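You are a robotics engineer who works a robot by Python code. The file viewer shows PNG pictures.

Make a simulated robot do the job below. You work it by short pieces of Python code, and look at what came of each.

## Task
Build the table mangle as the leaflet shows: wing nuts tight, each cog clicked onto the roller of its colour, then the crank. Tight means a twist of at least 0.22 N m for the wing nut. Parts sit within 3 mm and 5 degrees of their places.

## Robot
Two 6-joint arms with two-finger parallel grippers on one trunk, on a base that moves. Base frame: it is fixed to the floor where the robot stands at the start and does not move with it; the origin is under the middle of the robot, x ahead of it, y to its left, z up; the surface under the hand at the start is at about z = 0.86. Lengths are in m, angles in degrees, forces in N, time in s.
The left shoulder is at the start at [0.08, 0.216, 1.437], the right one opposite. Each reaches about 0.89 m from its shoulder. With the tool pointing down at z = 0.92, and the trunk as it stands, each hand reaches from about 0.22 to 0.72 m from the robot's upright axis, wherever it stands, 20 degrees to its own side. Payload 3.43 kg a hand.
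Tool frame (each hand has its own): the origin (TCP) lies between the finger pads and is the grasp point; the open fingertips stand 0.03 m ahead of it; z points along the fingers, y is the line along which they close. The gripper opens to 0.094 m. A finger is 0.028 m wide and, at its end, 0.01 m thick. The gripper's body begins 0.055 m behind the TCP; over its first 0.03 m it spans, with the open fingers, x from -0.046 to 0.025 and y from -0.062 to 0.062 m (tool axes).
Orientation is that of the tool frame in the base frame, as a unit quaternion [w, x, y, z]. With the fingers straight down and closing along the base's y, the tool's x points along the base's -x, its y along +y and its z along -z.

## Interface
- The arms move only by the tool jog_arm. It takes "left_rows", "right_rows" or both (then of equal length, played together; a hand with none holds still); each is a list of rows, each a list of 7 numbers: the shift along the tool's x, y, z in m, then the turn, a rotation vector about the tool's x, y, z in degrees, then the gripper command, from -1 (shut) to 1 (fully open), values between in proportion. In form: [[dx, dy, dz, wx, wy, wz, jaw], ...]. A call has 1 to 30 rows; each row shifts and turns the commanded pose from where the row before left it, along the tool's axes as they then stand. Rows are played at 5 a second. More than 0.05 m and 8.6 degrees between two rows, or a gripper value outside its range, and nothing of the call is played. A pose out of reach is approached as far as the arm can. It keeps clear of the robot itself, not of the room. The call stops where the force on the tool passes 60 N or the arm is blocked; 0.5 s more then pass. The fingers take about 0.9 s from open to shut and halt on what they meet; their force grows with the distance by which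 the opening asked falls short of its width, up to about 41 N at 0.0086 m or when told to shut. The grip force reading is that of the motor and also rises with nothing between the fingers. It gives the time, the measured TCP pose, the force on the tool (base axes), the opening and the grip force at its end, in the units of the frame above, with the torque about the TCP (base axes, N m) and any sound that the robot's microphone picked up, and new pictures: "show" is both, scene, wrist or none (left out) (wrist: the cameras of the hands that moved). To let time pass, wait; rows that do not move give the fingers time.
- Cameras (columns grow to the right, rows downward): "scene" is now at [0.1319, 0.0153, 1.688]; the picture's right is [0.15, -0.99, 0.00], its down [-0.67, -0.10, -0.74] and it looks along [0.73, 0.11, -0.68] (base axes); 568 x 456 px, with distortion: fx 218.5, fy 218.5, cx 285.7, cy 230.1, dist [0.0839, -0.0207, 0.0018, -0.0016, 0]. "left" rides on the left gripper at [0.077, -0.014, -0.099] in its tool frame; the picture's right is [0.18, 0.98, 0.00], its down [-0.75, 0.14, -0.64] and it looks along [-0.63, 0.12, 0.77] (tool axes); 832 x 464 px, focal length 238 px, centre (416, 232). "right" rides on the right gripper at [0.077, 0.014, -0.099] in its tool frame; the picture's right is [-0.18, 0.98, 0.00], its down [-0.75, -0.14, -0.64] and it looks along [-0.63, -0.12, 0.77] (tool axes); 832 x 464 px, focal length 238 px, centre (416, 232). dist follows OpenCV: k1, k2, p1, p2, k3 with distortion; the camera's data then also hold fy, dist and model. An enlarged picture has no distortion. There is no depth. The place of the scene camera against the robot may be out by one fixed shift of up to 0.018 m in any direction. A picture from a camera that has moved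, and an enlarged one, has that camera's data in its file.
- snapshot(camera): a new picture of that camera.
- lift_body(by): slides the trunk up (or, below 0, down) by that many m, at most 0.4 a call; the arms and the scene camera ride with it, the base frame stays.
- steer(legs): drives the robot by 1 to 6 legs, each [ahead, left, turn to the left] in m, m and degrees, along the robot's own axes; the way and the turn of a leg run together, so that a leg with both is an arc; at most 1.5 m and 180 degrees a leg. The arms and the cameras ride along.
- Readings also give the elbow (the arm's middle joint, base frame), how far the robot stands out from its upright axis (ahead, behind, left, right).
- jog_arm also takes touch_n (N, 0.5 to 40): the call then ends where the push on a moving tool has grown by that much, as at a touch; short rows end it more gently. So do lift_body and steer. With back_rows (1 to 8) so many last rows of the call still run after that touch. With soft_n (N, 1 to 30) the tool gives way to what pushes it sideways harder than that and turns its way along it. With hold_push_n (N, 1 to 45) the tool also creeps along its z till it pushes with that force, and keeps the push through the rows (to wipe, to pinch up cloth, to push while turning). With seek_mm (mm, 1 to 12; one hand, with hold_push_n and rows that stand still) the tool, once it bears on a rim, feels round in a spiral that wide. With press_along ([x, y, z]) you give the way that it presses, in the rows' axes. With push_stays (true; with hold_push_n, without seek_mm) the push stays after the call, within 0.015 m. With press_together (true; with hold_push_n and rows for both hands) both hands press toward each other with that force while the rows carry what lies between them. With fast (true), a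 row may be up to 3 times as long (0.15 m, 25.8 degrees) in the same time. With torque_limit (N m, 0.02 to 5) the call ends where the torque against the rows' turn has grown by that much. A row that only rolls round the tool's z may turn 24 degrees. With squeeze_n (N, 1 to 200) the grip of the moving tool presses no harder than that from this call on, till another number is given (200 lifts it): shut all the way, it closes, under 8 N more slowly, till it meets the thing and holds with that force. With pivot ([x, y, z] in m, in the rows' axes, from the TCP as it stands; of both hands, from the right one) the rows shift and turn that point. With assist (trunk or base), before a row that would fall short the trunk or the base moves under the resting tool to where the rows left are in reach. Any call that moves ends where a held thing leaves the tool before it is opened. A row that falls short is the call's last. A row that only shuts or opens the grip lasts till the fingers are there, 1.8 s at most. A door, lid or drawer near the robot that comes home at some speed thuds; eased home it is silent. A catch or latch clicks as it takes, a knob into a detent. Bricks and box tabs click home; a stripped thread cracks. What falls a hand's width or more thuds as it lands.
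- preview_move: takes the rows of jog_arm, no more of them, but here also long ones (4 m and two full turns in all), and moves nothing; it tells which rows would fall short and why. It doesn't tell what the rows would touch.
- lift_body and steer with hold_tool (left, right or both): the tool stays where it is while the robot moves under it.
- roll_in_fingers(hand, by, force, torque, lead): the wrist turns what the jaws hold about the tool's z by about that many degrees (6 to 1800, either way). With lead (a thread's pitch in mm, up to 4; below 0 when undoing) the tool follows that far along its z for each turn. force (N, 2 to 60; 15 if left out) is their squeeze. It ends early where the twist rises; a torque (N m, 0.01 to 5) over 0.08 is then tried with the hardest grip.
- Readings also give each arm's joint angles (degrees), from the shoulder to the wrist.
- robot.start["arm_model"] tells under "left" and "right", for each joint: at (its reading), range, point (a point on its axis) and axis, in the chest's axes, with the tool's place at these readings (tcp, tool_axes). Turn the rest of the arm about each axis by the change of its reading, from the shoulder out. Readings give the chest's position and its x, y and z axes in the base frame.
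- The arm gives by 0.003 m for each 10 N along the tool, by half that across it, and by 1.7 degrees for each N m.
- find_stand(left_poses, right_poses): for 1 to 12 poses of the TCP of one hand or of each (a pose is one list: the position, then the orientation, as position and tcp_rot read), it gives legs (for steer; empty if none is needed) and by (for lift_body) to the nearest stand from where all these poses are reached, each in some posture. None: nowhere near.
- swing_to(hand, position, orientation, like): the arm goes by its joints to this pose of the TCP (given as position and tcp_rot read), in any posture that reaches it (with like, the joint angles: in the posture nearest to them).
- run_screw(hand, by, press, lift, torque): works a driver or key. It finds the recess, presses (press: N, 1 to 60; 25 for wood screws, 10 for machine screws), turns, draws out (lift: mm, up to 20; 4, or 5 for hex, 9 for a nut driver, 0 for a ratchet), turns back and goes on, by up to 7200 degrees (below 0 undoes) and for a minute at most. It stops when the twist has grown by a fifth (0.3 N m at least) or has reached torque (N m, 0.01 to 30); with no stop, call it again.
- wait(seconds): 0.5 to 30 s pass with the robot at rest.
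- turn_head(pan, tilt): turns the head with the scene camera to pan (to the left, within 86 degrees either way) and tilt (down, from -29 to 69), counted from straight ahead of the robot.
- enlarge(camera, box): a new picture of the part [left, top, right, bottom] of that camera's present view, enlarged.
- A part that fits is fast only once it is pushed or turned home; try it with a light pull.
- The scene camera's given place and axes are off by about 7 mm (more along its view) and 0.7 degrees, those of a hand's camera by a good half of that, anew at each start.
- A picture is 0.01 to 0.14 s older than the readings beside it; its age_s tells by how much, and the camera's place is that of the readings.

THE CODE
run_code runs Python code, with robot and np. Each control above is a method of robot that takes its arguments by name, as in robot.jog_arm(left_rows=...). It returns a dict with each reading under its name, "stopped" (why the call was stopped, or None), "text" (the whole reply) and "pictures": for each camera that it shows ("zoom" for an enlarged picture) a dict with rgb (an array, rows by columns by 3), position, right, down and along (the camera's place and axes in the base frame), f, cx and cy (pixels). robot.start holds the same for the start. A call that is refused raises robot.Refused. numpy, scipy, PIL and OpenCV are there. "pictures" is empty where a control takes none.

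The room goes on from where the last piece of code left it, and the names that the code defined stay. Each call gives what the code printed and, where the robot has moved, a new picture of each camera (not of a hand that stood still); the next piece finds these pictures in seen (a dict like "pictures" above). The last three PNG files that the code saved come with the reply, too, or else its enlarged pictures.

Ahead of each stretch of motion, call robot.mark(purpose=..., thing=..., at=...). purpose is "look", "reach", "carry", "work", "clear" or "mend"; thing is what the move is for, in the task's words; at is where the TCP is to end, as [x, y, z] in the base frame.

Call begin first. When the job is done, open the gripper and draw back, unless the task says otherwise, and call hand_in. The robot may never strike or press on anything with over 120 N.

Request:
begin()

```text
The code runs in /workdir/runs/start0.
time: 0.0
left_position: [0.5354, 0.3374, 0.9999]
left_tcp_rot: [0.0, 0.0, 1.0, 0.0]
left_contact_force: [-0.7, 0.3, 0.4]
left_torque: [0.02, -0.01, 0.04]
left_grip_width: 0.0939
left_finger_force: 0.0
left_joint angles: [15.0, 21.1, 0.0, 92.4, 0.0, -113.5, -15.0]
left_elbow: [0.2379, 0.2579, 1.1145]
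right_position: [0.5697, -0.0667, 0.9994]
right_tcp_rot: [0.001, 0.0, 1.0, 0.0]
right_contact_force: [0.6, -0.2, -0.3]
right_torque: [0.02, -0.01, -0.01]
right_grip_width: 0.094
right_finger_force: 0.0
right_joint angles: [-17.1, 27.7, 0.0, 81.9, 0.0, -109.6, 17.1]
right_elbow: [0.2747, -0.1567, 1.1331]
trunk travel left (down, up): [-0.769, 0.071]
robot x, y, heading: [0.0014, 0.005, 0.1]
stands out: [0.618, 0.332, 0.4, 0.304]
chest position: [-0.0, 0.0014, 1.4367]
chest axes: [[1.0, 0.0, -0.0003], [0.0, 1.0, -0.0001], [0.0003, 0.0001, 1.0]]
head pan, tilt: [8.5, 42.5]
at 0 s; pictures: scene, right, left
```

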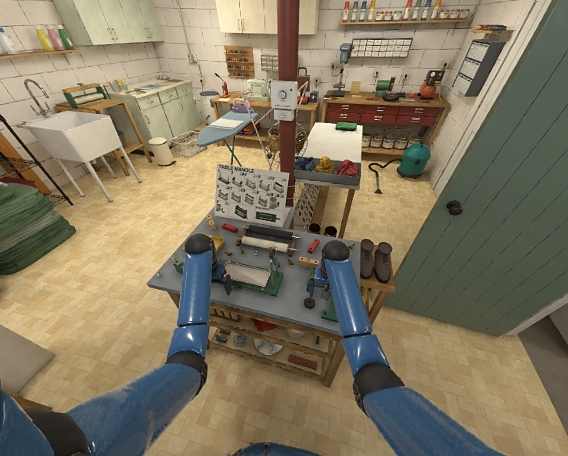

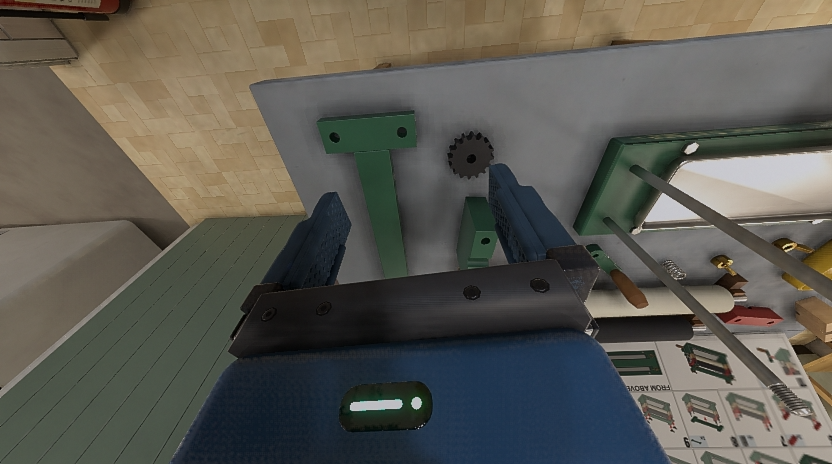

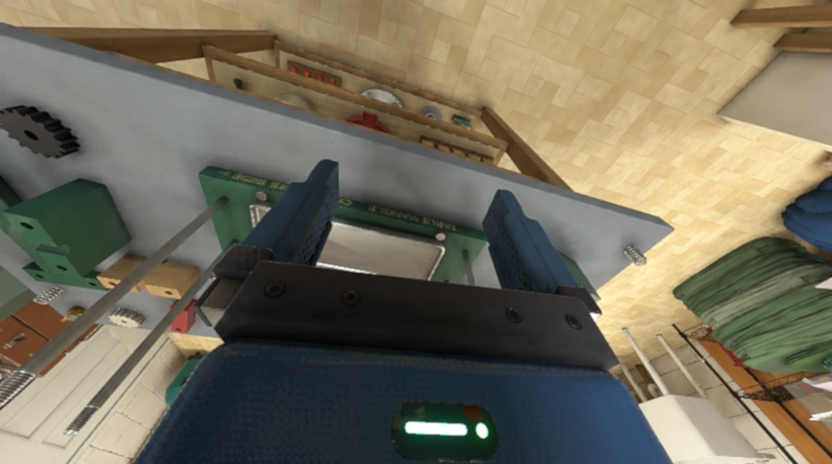

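```python
from PIL import Image
import numpy as np
def save(p,name,scale=1):
    im=Image.fromarray(p['rgb'] if isinstance(p,dict) else p)
    if scale!=1: im=im.resize((int(im.width*scale),int(im.height*scale)),Image.LANCZOS)
    im.save(name)
r=robot.enlarge(camera='scene',box=[205,155,300,231]); lf=r['pictures']['zoom']; print(r['text'], lf['rgb'].shape, {k:v for k,v in lf.items() if k!='rgb'})
save(lf,'leaf.png')
r=robot.enlarge(camera='scene',box=[140,200,400,350]); tb=r['pictures']['zoom']; save(tb,'table.png')
print(robot.start.keys())
print(robot.start['arm_model'])
```

```text
6.00 times; it has an f, cx and cy of its own (453, 568, 3) {'position': array([0.1319, 0.0153, 1.688 ]), 'right': array([ 0.1479, -0.989 ,  0.    ]), 'down': array([-0.6687, -0.1   , -0.7367]), 'along': array([ 0.7286,  0.109 , -0.6762]), 'f': 1311.9, 'cx': 480.3, 'cy': 447.5, 'age_s': 0.024}
dict_keys(['stopped', 'text', 'time', 'left_position', 'left_tcp_rot', 'left_contact_force', 'left_torque', 'left_grip_width', 'left_finger_force', 'left_joint angles', 'left_elbow', 'right_position', 'right_tcp_rot', 'right_contact_force', 'right_torque', 'right_grip_width', 'right_finger_force', 'right_joint angles', 'right_elbow', 'trunk travel left (down, up)', 'robot x, y, heading', 'stands out', 'chest position', 'chest axes', 'head pan, tilt', 'pictures', 'arm_model'])
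{'left': {'at': [15.01, 21.09, 0.0, 92.41, 0.0, -113.5, -15.01], 'range': [[-107.0, 107.0], [-66.0, 124.0], [0.0, 0.0], [2.0, 147.0], [-164.0, 164.0], [-115.0, 115.0], [-172.0, 172.0]], 'point': [[0.0796, 0.2155, 0.1021], [0.0796, 0.2155, 0.0002], [0.1174, 0.2257, -0.1012], [0.239, 0.2583, -0.3246], [0.3433, 0.2862, -0.318], [0.5345, 0.3375, -0.2318], [0.5345, 0.3375, -0.3018]], 'axis': [[-0.0003, -0.0001, 1.0], [0.259, -0.9659, 0.0], [0.0, 0.0, 0.0], [0.259, -0.9659, 0.0], [-0.8857, -0.2375, -0.3989], [0.259, -0.9659, 0.0], [-0.0001, -0.0001, 1.0]], 'slides': [False, False, False, False, False, False, False], 'tcp': [0.5346, 0.3375, -0.4368], 'tool_axes': [[-1.0, 0.0, -0.0001], [0.0, 1.0, 0.0001], [0.0001, 0.0001, -1.0]]}, 'right': {'at': [-17.08, 27.71, 0.0, 81.86, 0.0, -109.56, 17.07], 'range': [[-107.0, 107.0], [-66.0, 124.0], [0.0, 0.0], [2.0, 147.0], [-164.0, 164.0], [-115.0, 115.0], [-172.0, 172.0]], 'point': [[0.0796, -0.2157, 0.1021], [0.0796, -0.2157, 0.0002], [0.128, -0.2009, -0.096], [0.2721, -0.1566, -0.3034], [0.3755, -0.1248, -0.3042], [0.57, -0.0651, -0.2319], [0.57, -0.0651, -0.3019]], 'axis': [[0.0003, 0.0001, -1.0], [0.2937, -0.9559, 0.0], [0.0, 0.0, 0.0], [0.2937, -0.9559, 0.0], [0.9007, 0.2767, 0.3351], [0.2936, -0.9559, 0.0], [0.0003, 0.0001, -1.0]], 'slides': [False, False, False, False, False, False, False], 'tcp': [0.57, -0.0651, -0.4369], 'tool_axes': [[-1.0, -0.0001, -0.0003], [-0.0001, 1.0, 0.0001], [0.0003, 0.0001, -1.0]]}}
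at 0 s; pictures: leaf.png, table.png
```

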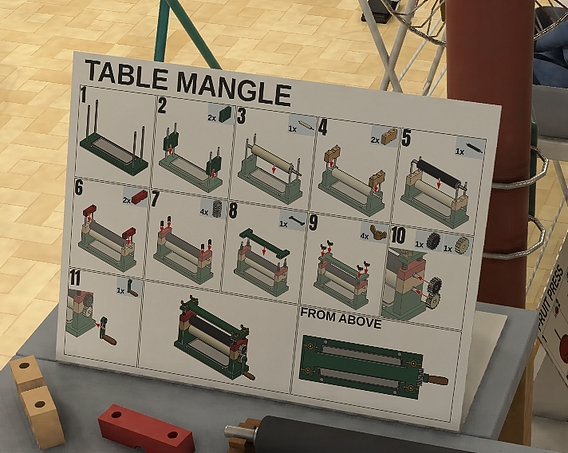

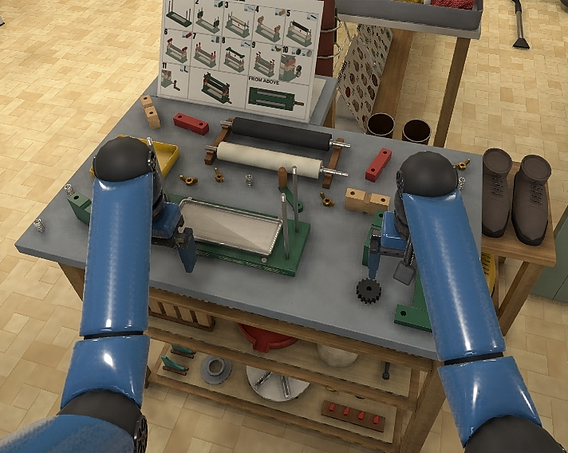

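```python
def zoom(cam,box,name=None,scale=1):
    r=robot.enlarge(camera=cam,box=box); p=r['pictures']['zoom']
    if name: save(p,name,scale)
    return p
p=zoom('scene',[213,163,258,199],'a.png',2)
p=zoom('scene',[245,165,290,201],'b.png',2)
p=zoom('scene',[213,187,258,223],'c.png',2)
print(p['f'])
```

```text
2761.4
at 0 s; pictures: a.png, b.png, c.png
```

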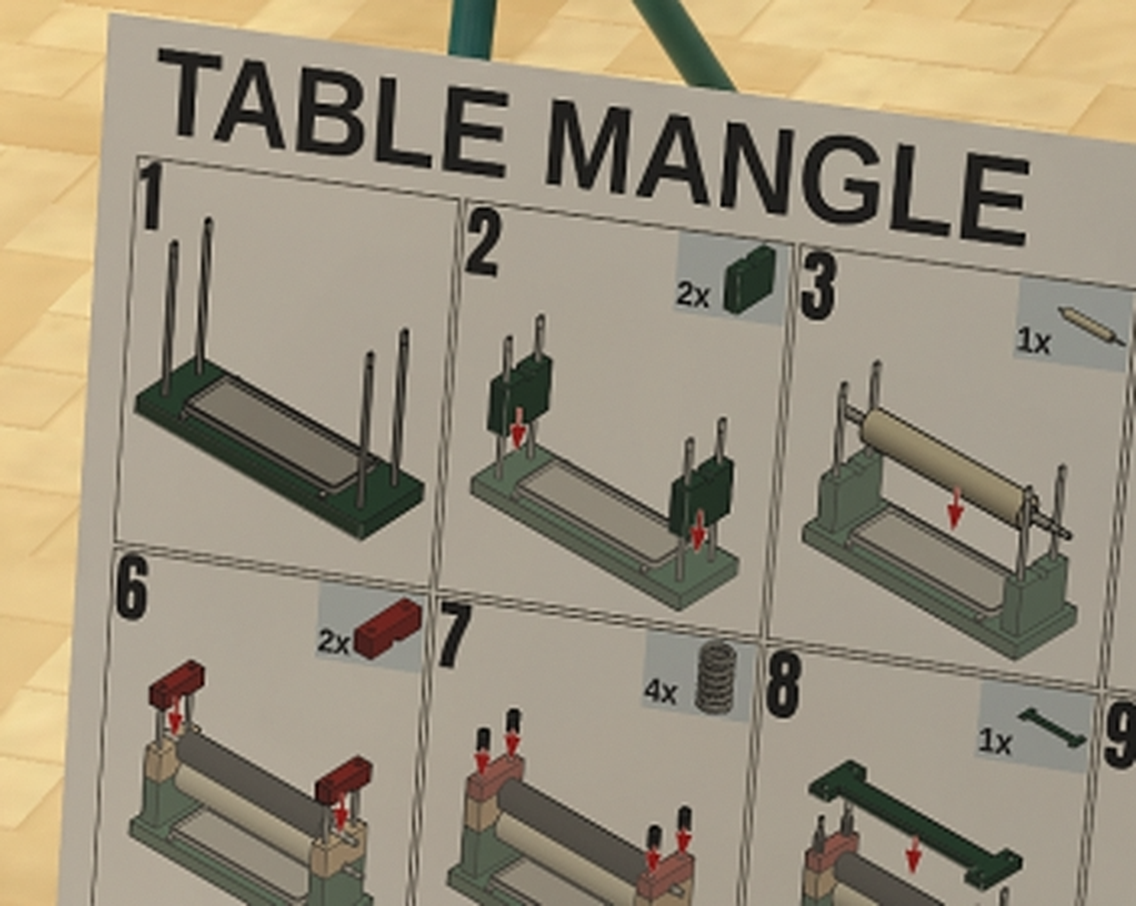

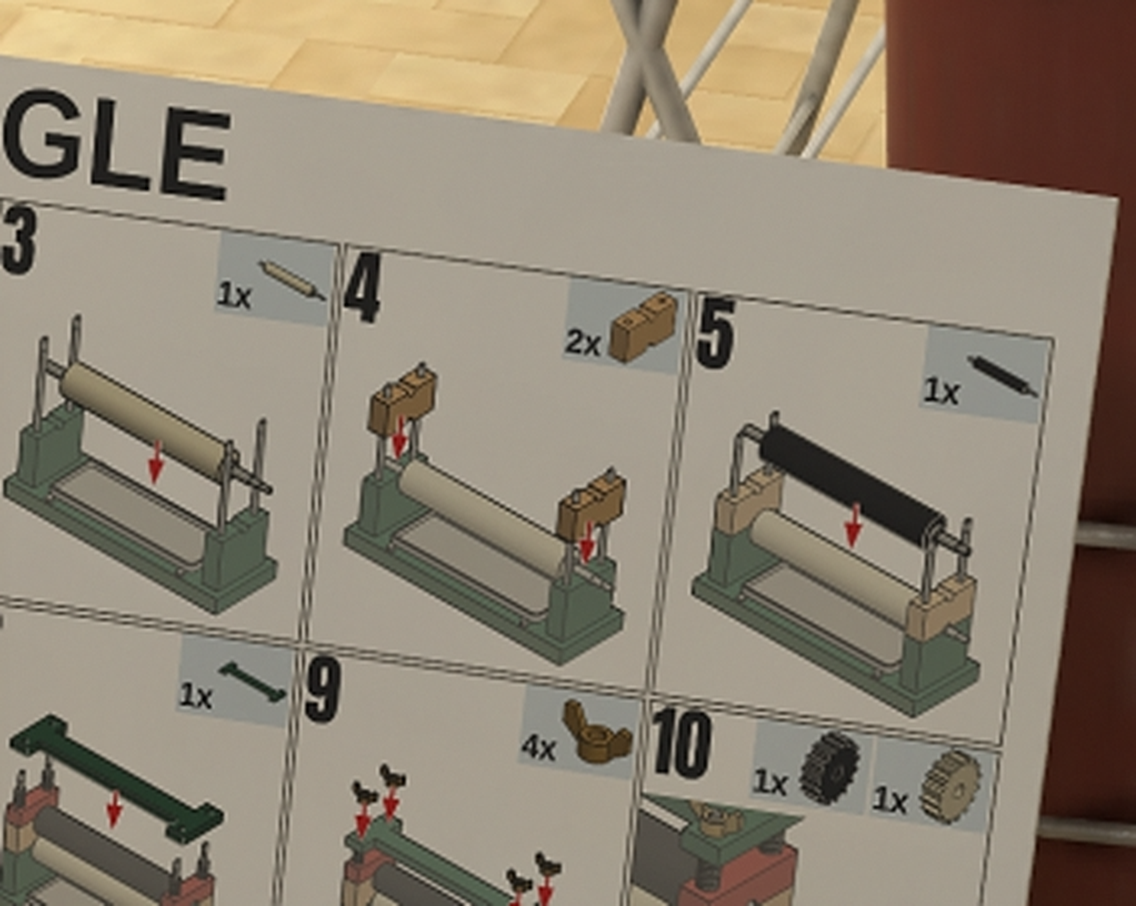

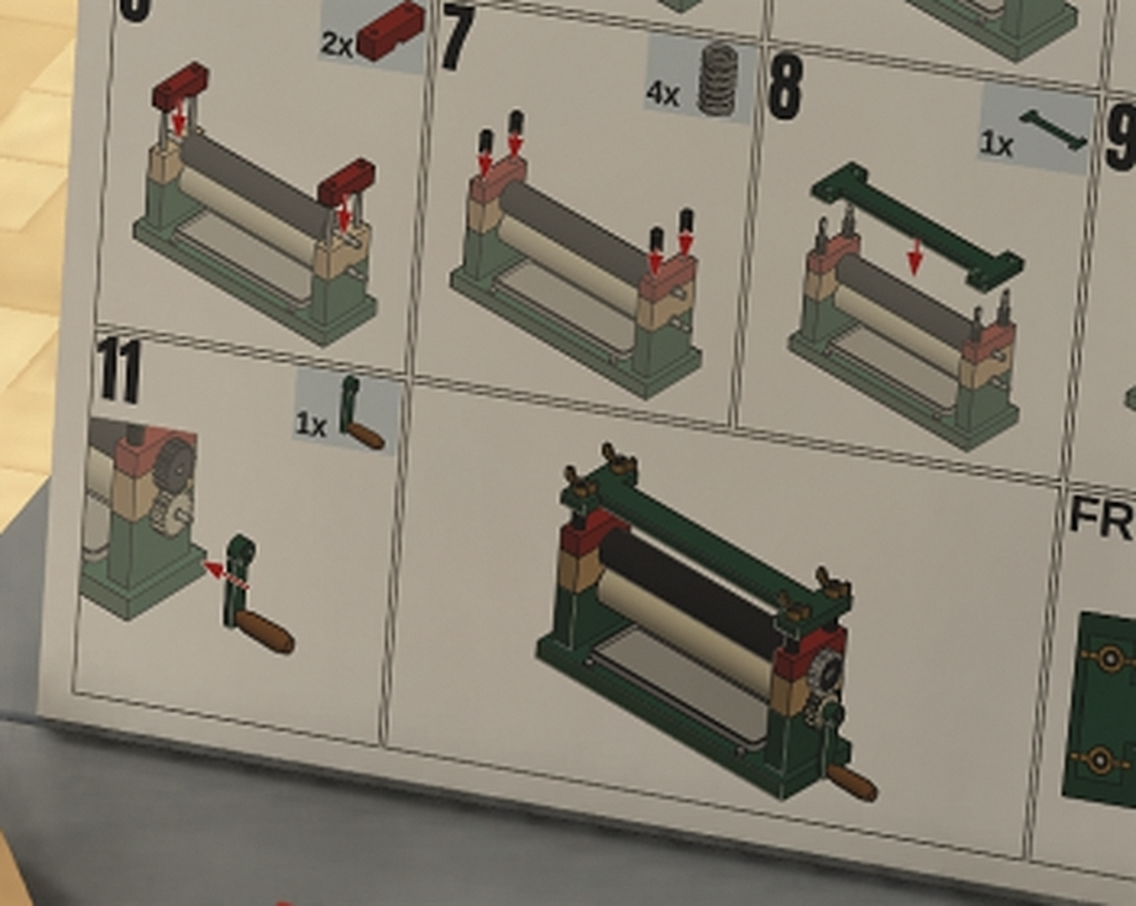

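```python
p=zoom('scene',[248,190,293,226],'a.png',2)
p=zoom('scene',[215,215,310,291],'b.png',2)
p=zoom('scene',[145,215,240,291],'c.png',2)
```

```text
at 0 s; pictures: a.png, b.png, c.png
```

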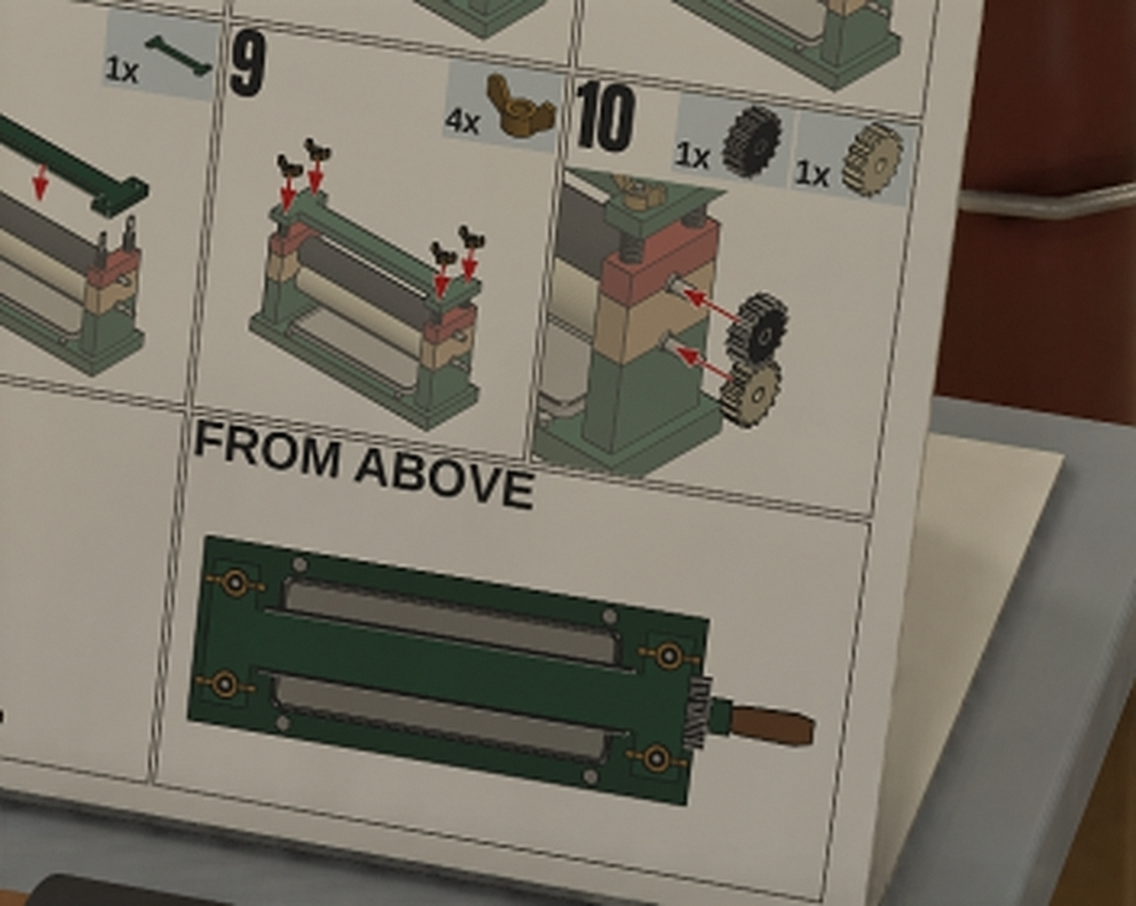

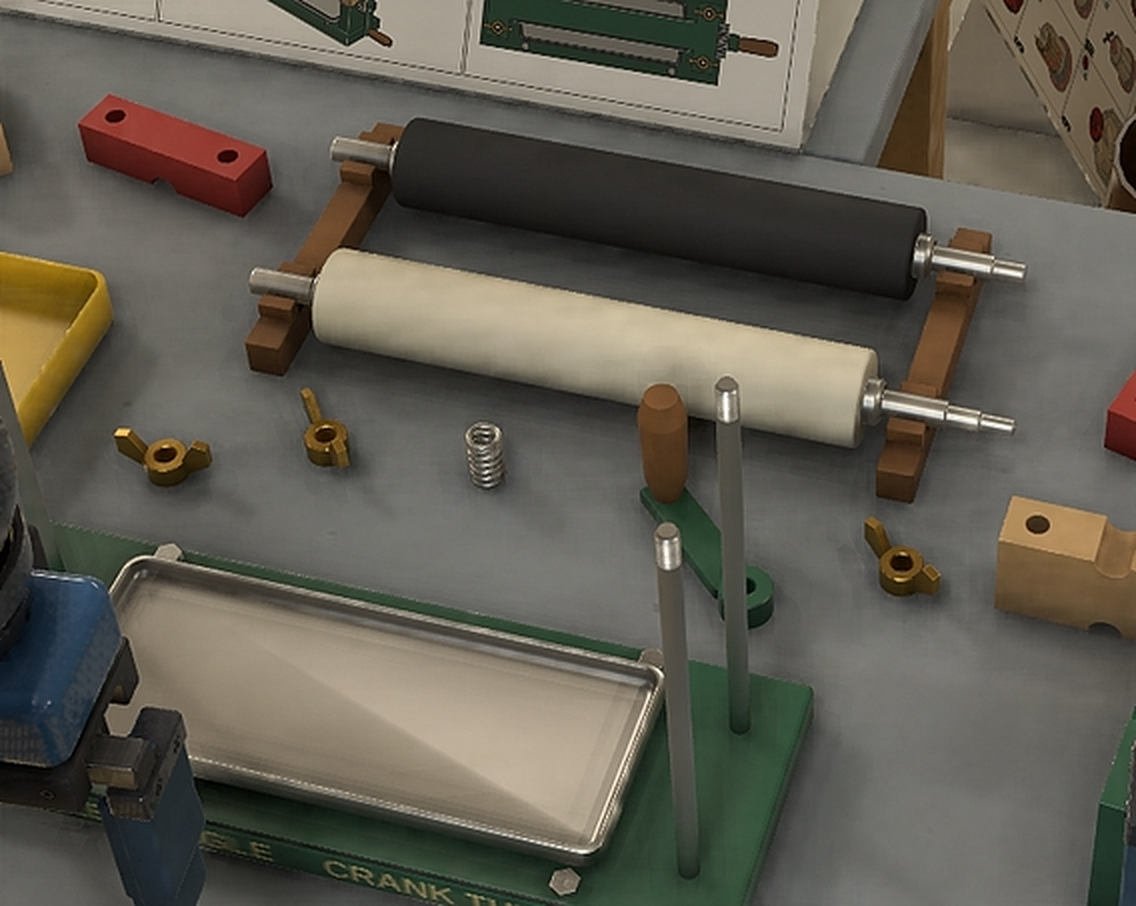

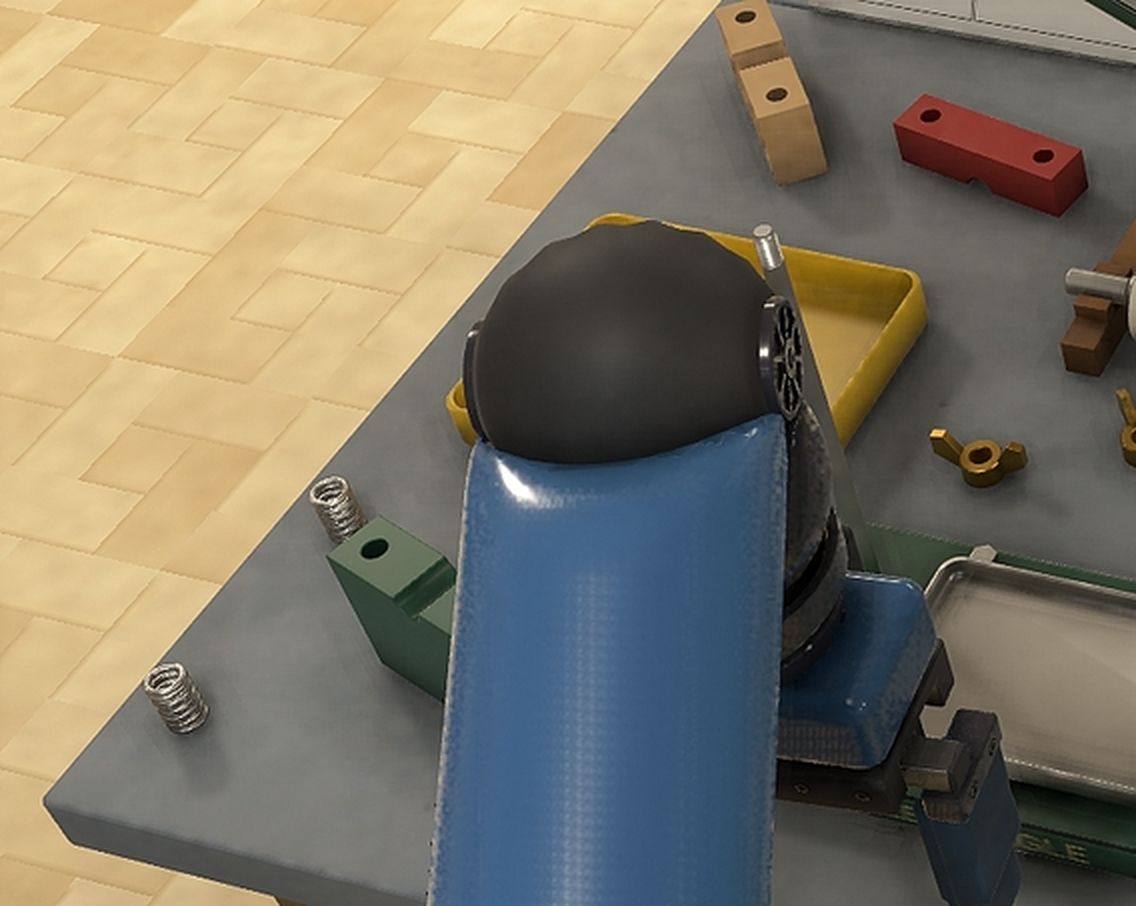

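```python
p=zoom('scene',[280,235,375,311],'a.png',2)
p=zoom('right',[540,120,832,400],'b.png',1.5)
p=zoom('left',[0,80,330,440],'c.png',1.5)
```

```text
at 0 s; pictures: a.png, b.png, c.png
```

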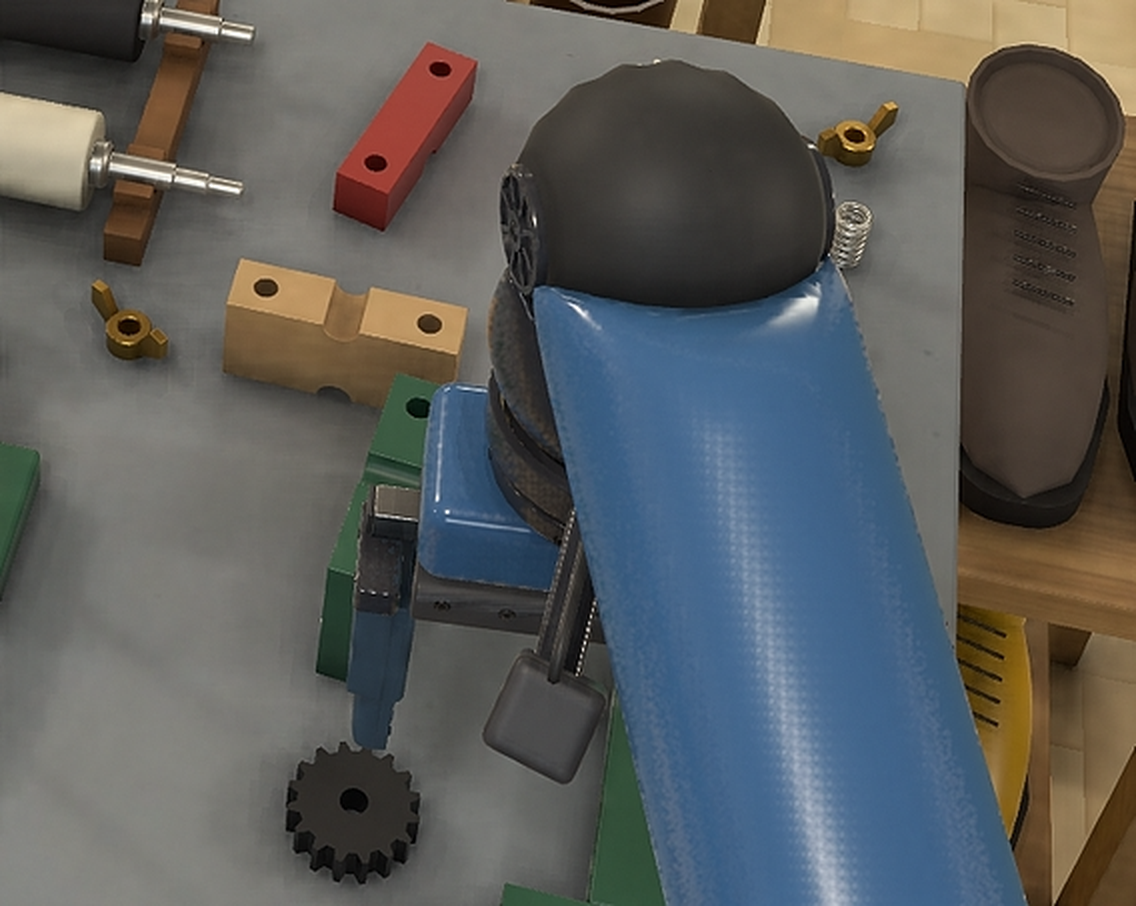

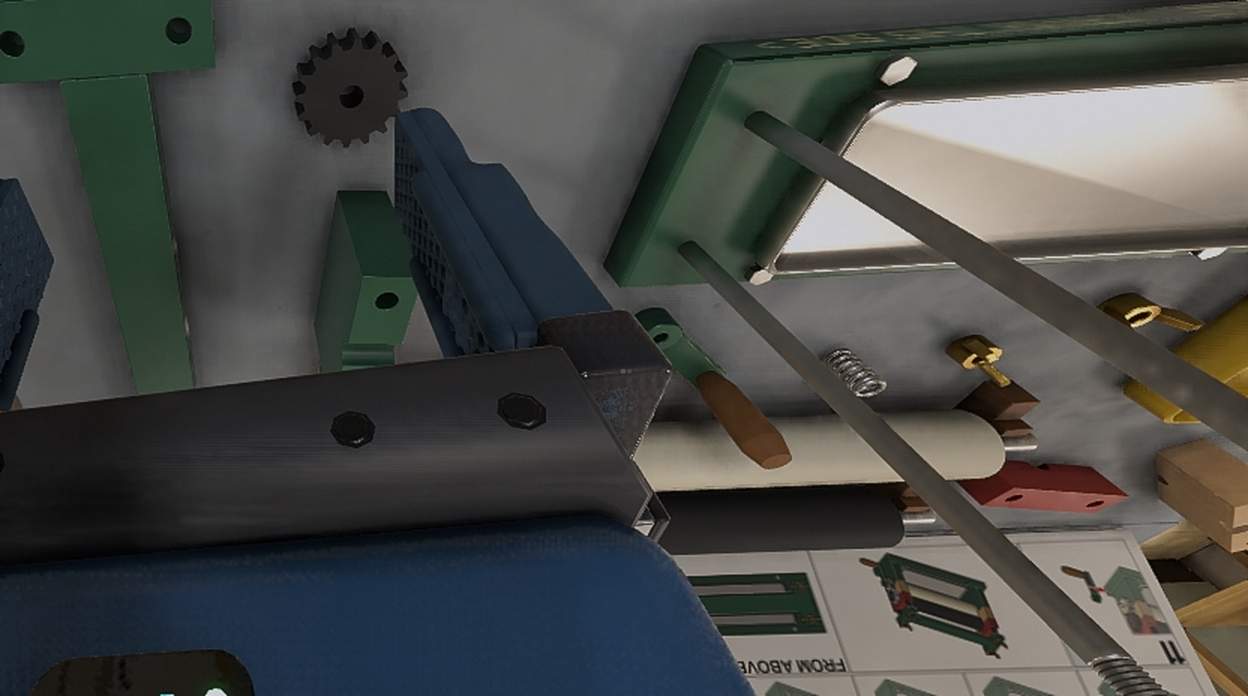

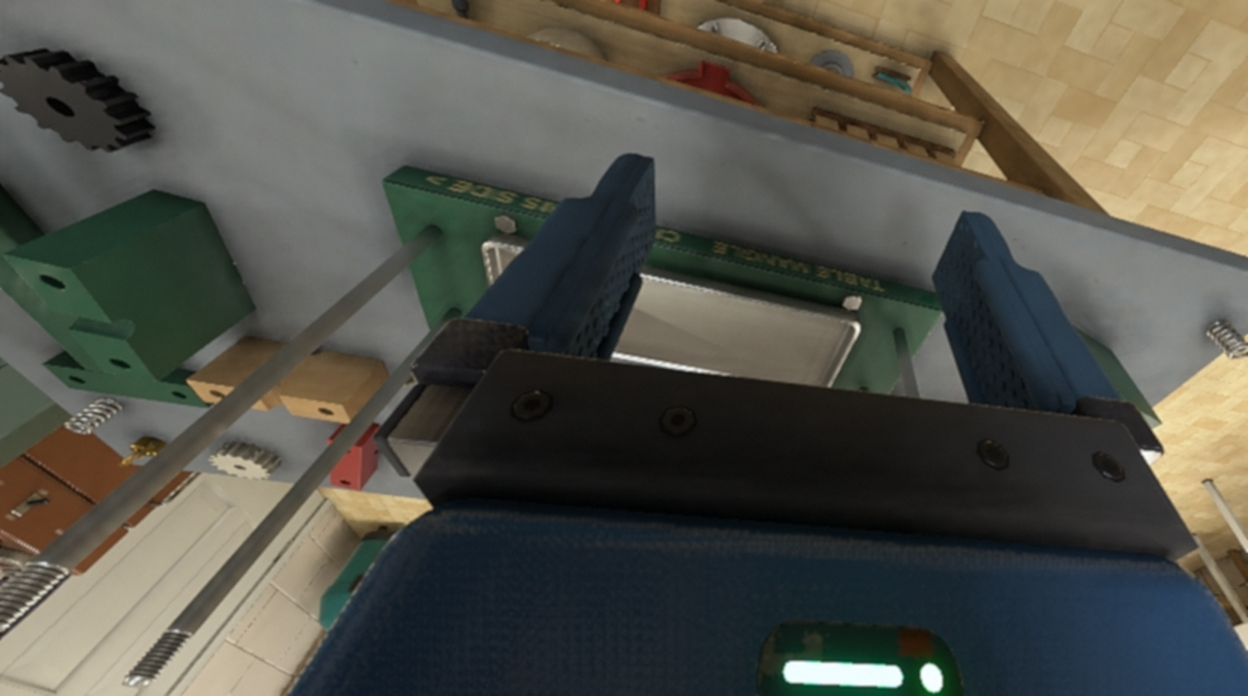

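```python
import cv2, pickle
from scipy.spatial.transform import Rotation as Rot
from scipy.optimize import least_squares
np.set_printoptions(precision=4,suppress=True,linewidth=160)
PICS={}
CORR={'scene':np.zeros(6),'left':np.zeros(6),'right':np.zeros(6)}
def keep(name,p,cam):
    p=dict(p); p['cam']=cam; PICS[name]=p; return p
def Z(cam,box,name,scale=2,show=True):
    p=robot.enlarge(camera=cam,box=[int(round(b)) for b in box])['pictures']['zoom']; p=keep(name,p,cam)
    if show: save(p,name+'.png',scale)
    return p
def campose(p,corr=None):
    c=(corr or CORR)[p['cam']]
    R=np.array([p['right'],p['down'],p['along']]).T
    U,_,Vt=np.linalg.svd(R); R=U@Vt
    t=np.array(p['position'])+R@c[:3]
    return R@Rot.from_rotvec(c[3:]).as_matrix(),t
def ray(p,u,v,corr=None):
    R,t=campose(p,corr)
    if p.get('dist') is not None and np.any(p['dist']):
        K=np.array([[p['f'],0,p['cx']],[0,p.get('fy',p['f']),p['cy']],[0,0,1.]])
        x,y=cv2.undistortPoints(np.array([[[u,v]]],float),K,np.array(p['dist'],float))[0,0]
    else: x,y=(u-p['cx'])/p['f'],(v-p['cy'])/p['f']
    d=R@np.array([x,y,1.]); return t,d/np.linalg.norm(d)
def proj(p,X,corr=None):
    R,t=campose(p,corr); X=np.asarray(X,float); Y=(np.atleast_2d(X)-t)@R
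    x,y=Y[:,0]/Y[:,2],Y[:,1]/Y[:,2]
    if p.get('dist') is not None and np.any(p['dist']):
        k1,k2,p1,p2,k3=p['dist']; r2=x*x+y*y; k=1+k1*r2+k2*r2*r2+k3*r2**3
        x,y=x*k+2*p1*x*y+p2*(r2+2*x*x), y*k+p1*(r2+2*y*y)+2*p2*x*y
    o=np.c_[p['f']*x+p['cx'],p['f']*y+p['cy']]
    return o[0] if X.ndim==1 else o
def onz(p,u,v,z):
    t,d=ray(p,u,v); return t+d*(z-t[2])/d[2]
def tri(obs):
    A=np.zeros((3,3));b=np.zeros(3);rs=[]
    for n,u,v in obs:
        t,d=ray(PICS[n],u,v); M=np.eye(3)-np.outer(d,d); A+=M;b+=M@t; rs.append((t,M))
    X=np.linalg.solve(A,b); return X,[round(float(np.linalg.norm(M@(X-t)))*1000,1) for t,M in rs]
for c in ('scene','left','right'):
    keep(c+'0',robot.start['pictures'][c],c); print(c,{k:v for k,v in robot.start['pictures'][c].items() if k!='rgb'})
Z('scene',[215,215,310,291],'s0m',show=False); Z('scene',[145,215,240,291],'s0l',show=False); Z('scene',[280,235,375,311],'s0r',show=False)
Z('scene',[215,250,310,326],'s0n'); Z('scene',[280,275,375,351],'s0rn')
p=Z('right',[300,100,540,280],'r0a',1.5); print(p['rgb'].shape,p['f'],p['cx'],p['cy'])
```

```text
scene {'position': array([0.1319, 0.0153, 1.688 ]), 'right': array([ 0.1479, -0.989 ,  0.    ]), 'down': array([-0.6687, -0.1   , -0.7367]), 'along': array([ 0.7286,  0.109 , -0.6762]), 'f': 218.5, 'cx': 285.7, 'cy': 230.1, 'fy': 218.5, 'dist': array([ 0.0839, -0.0207,  0.0018, -0.0016,  0.    ]), 'model': 'radial', 'age_s': 0.024}
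left {'position': array([0.4574, 0.3237, 1.0993]), 'right': array([-0.1838,  0.983 , -0.0013]), 'down': array([0.7542, 0.1419, 0.6411]), 'along': array([ 0.6303,  0.1169, -0.7675]), 'f': 237.7, 'cx': 416.0, 'cy': 232.0, 'age_s': 0.028}
right {'position': array([ 0.4924, -0.0512,  1.0988]), 'right': array([ 0.1837,  0.983 , -0.0004]), 'down': array([ 0.7528, -0.1405,  0.6431]), 'along': array([ 0.6322, -0.1184, -0.7657]), 'f': 237.7, 'cx': 416.0, 'cy': 232.0, 'age_s': 0.035}
(464, 832, 3) 612.7 405.7 340.3
at 0 s; pictures: s0n.png, s0rn.png, r0a.png
```

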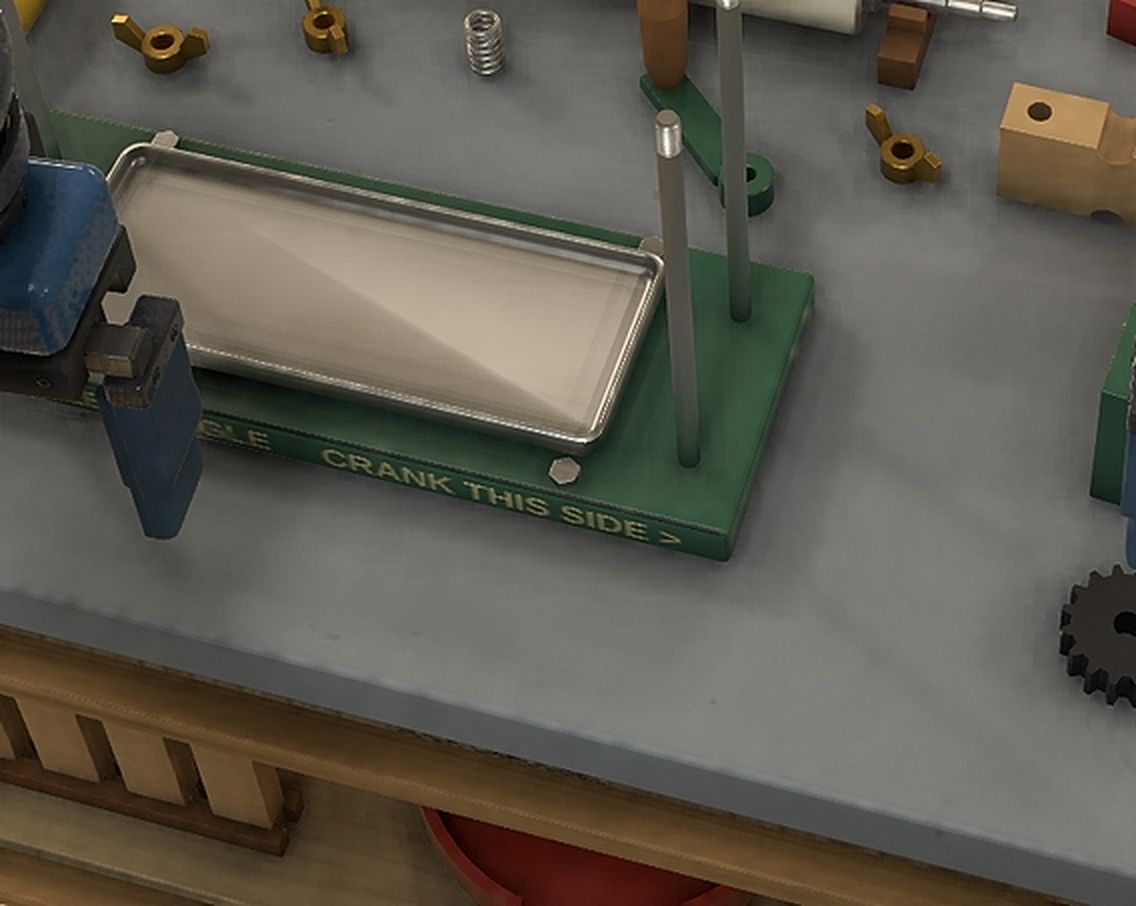

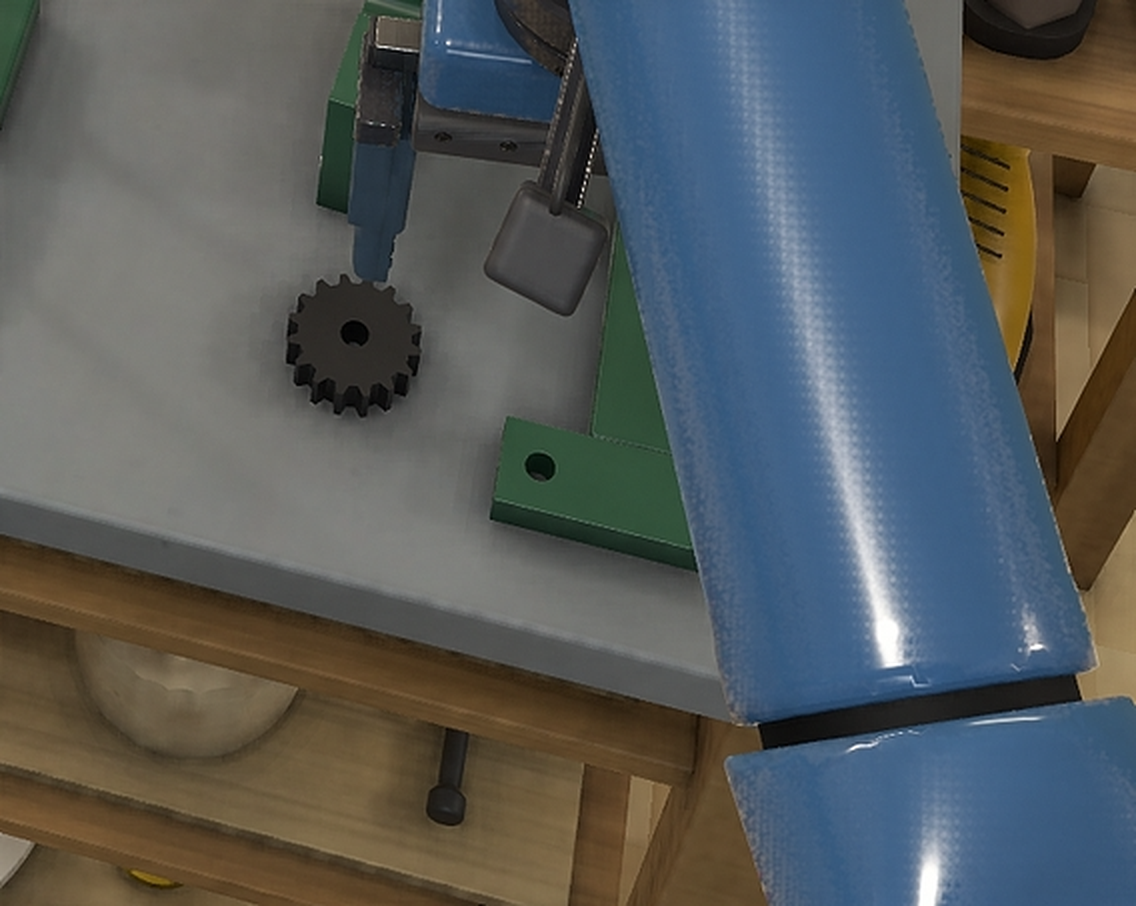

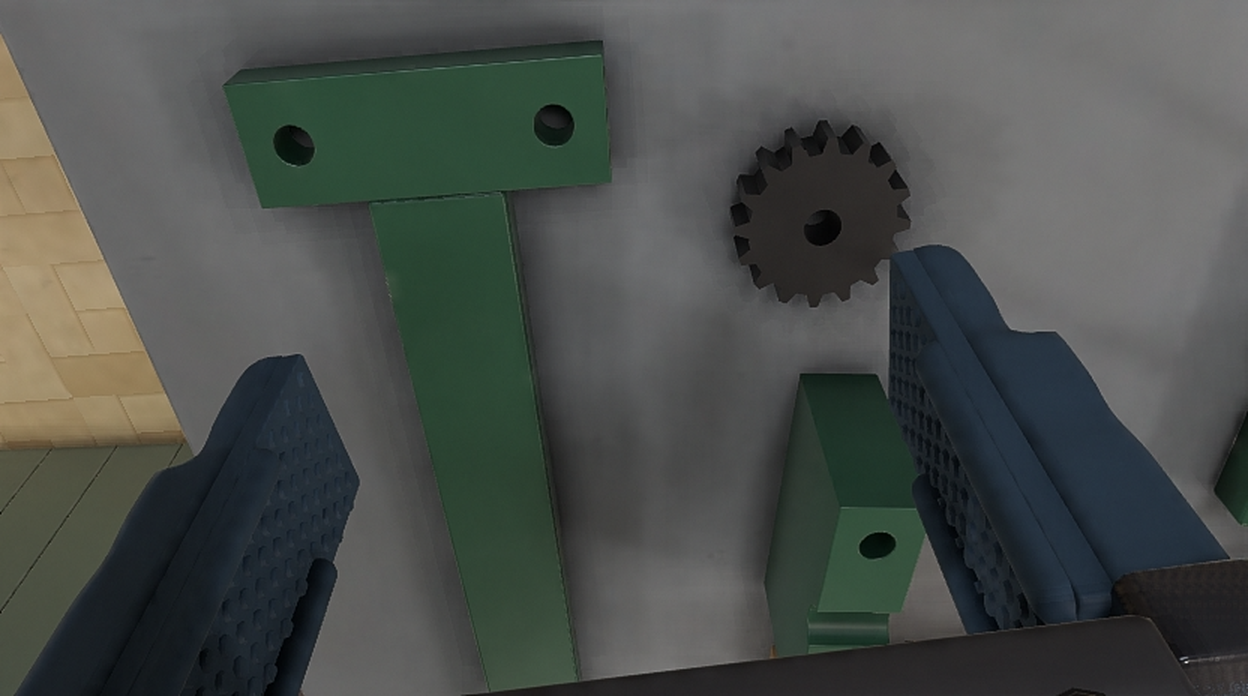

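```python
p=Z('right',[560,120,832,272],'r0b',1.5)
p=Z('left',[0,90,280,246],'l0a',1.5)
p=Z('left',[0,240,280,440],'l0b',1.5)
```

```text
at 0 s; pictures: r0b.png, l0a.png, l0b.png
```

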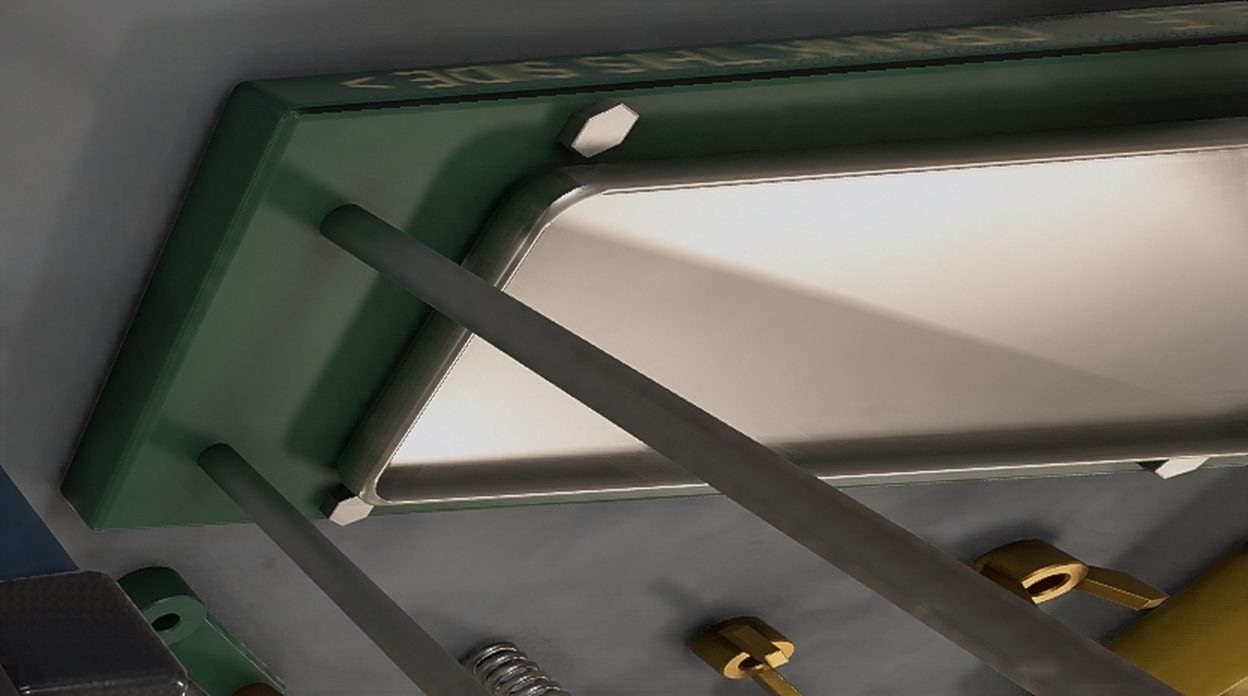

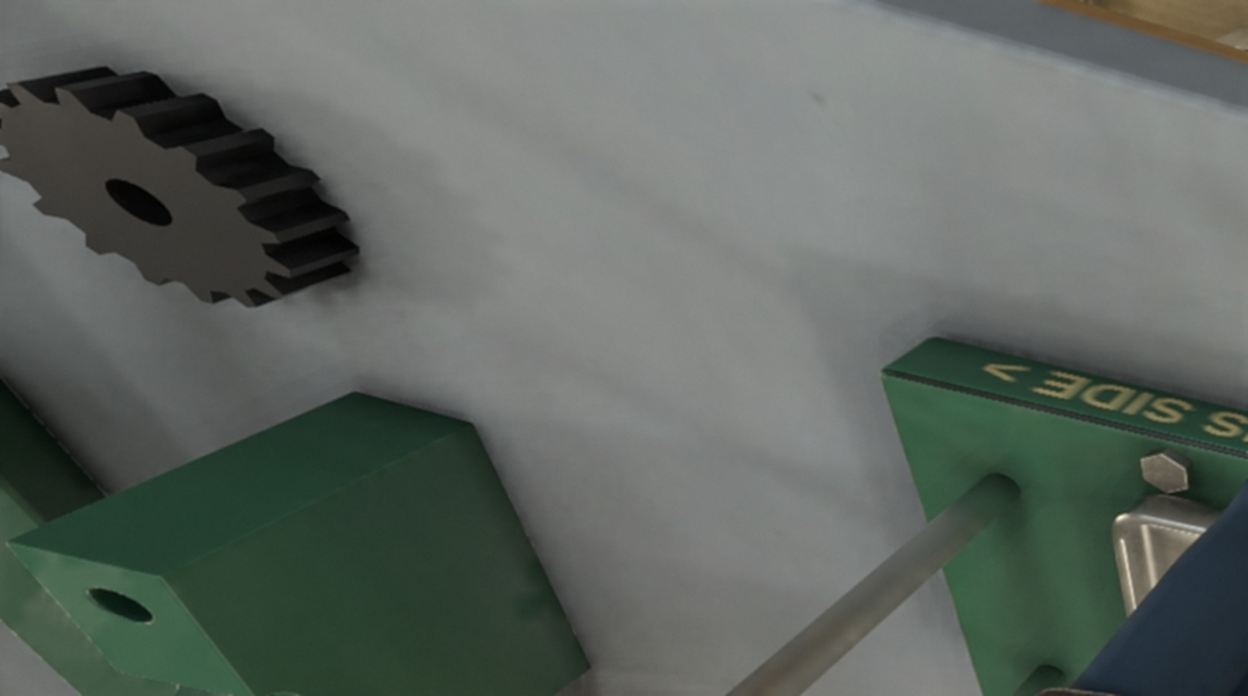

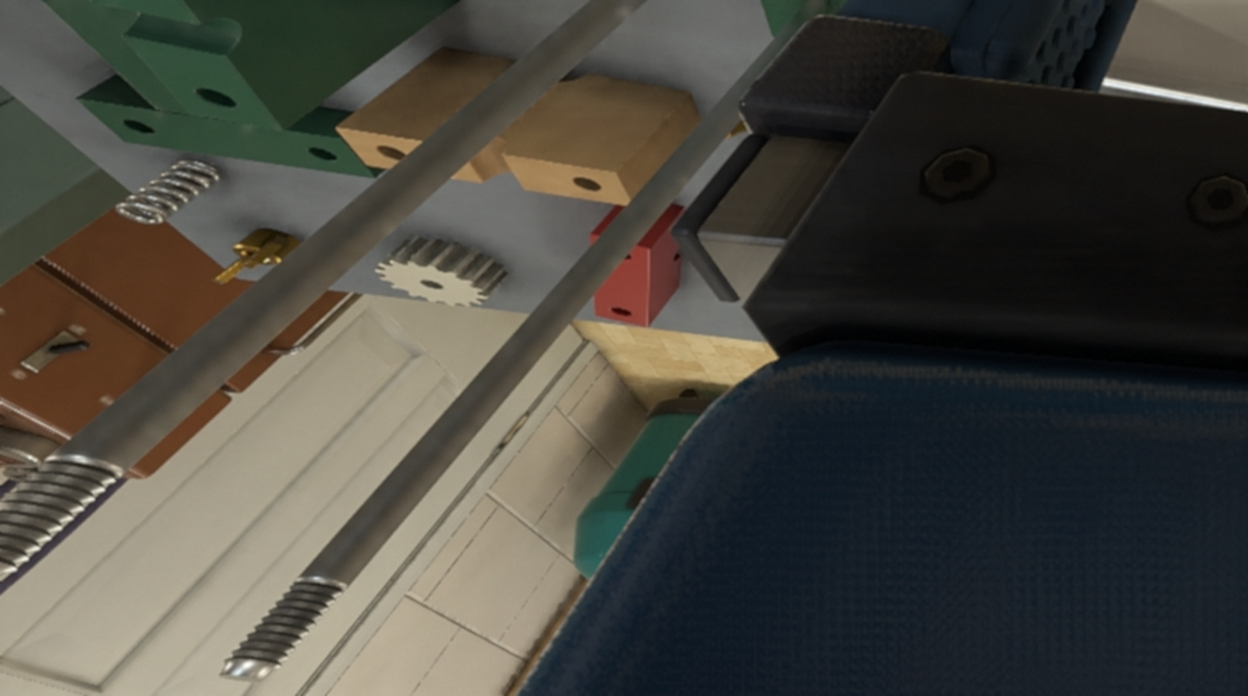

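```python
p=Z('right',[430,125,520,185],'r0cog',1.5)
p=Z('scene',[275,226,305,258],'s0shaft',2)
p=Z('right',[570,230,680,315],'r0crank',1.5)
```

```text
at 0 s; pictures: r0cog.png, s0shaft.png, r0crank.png
```

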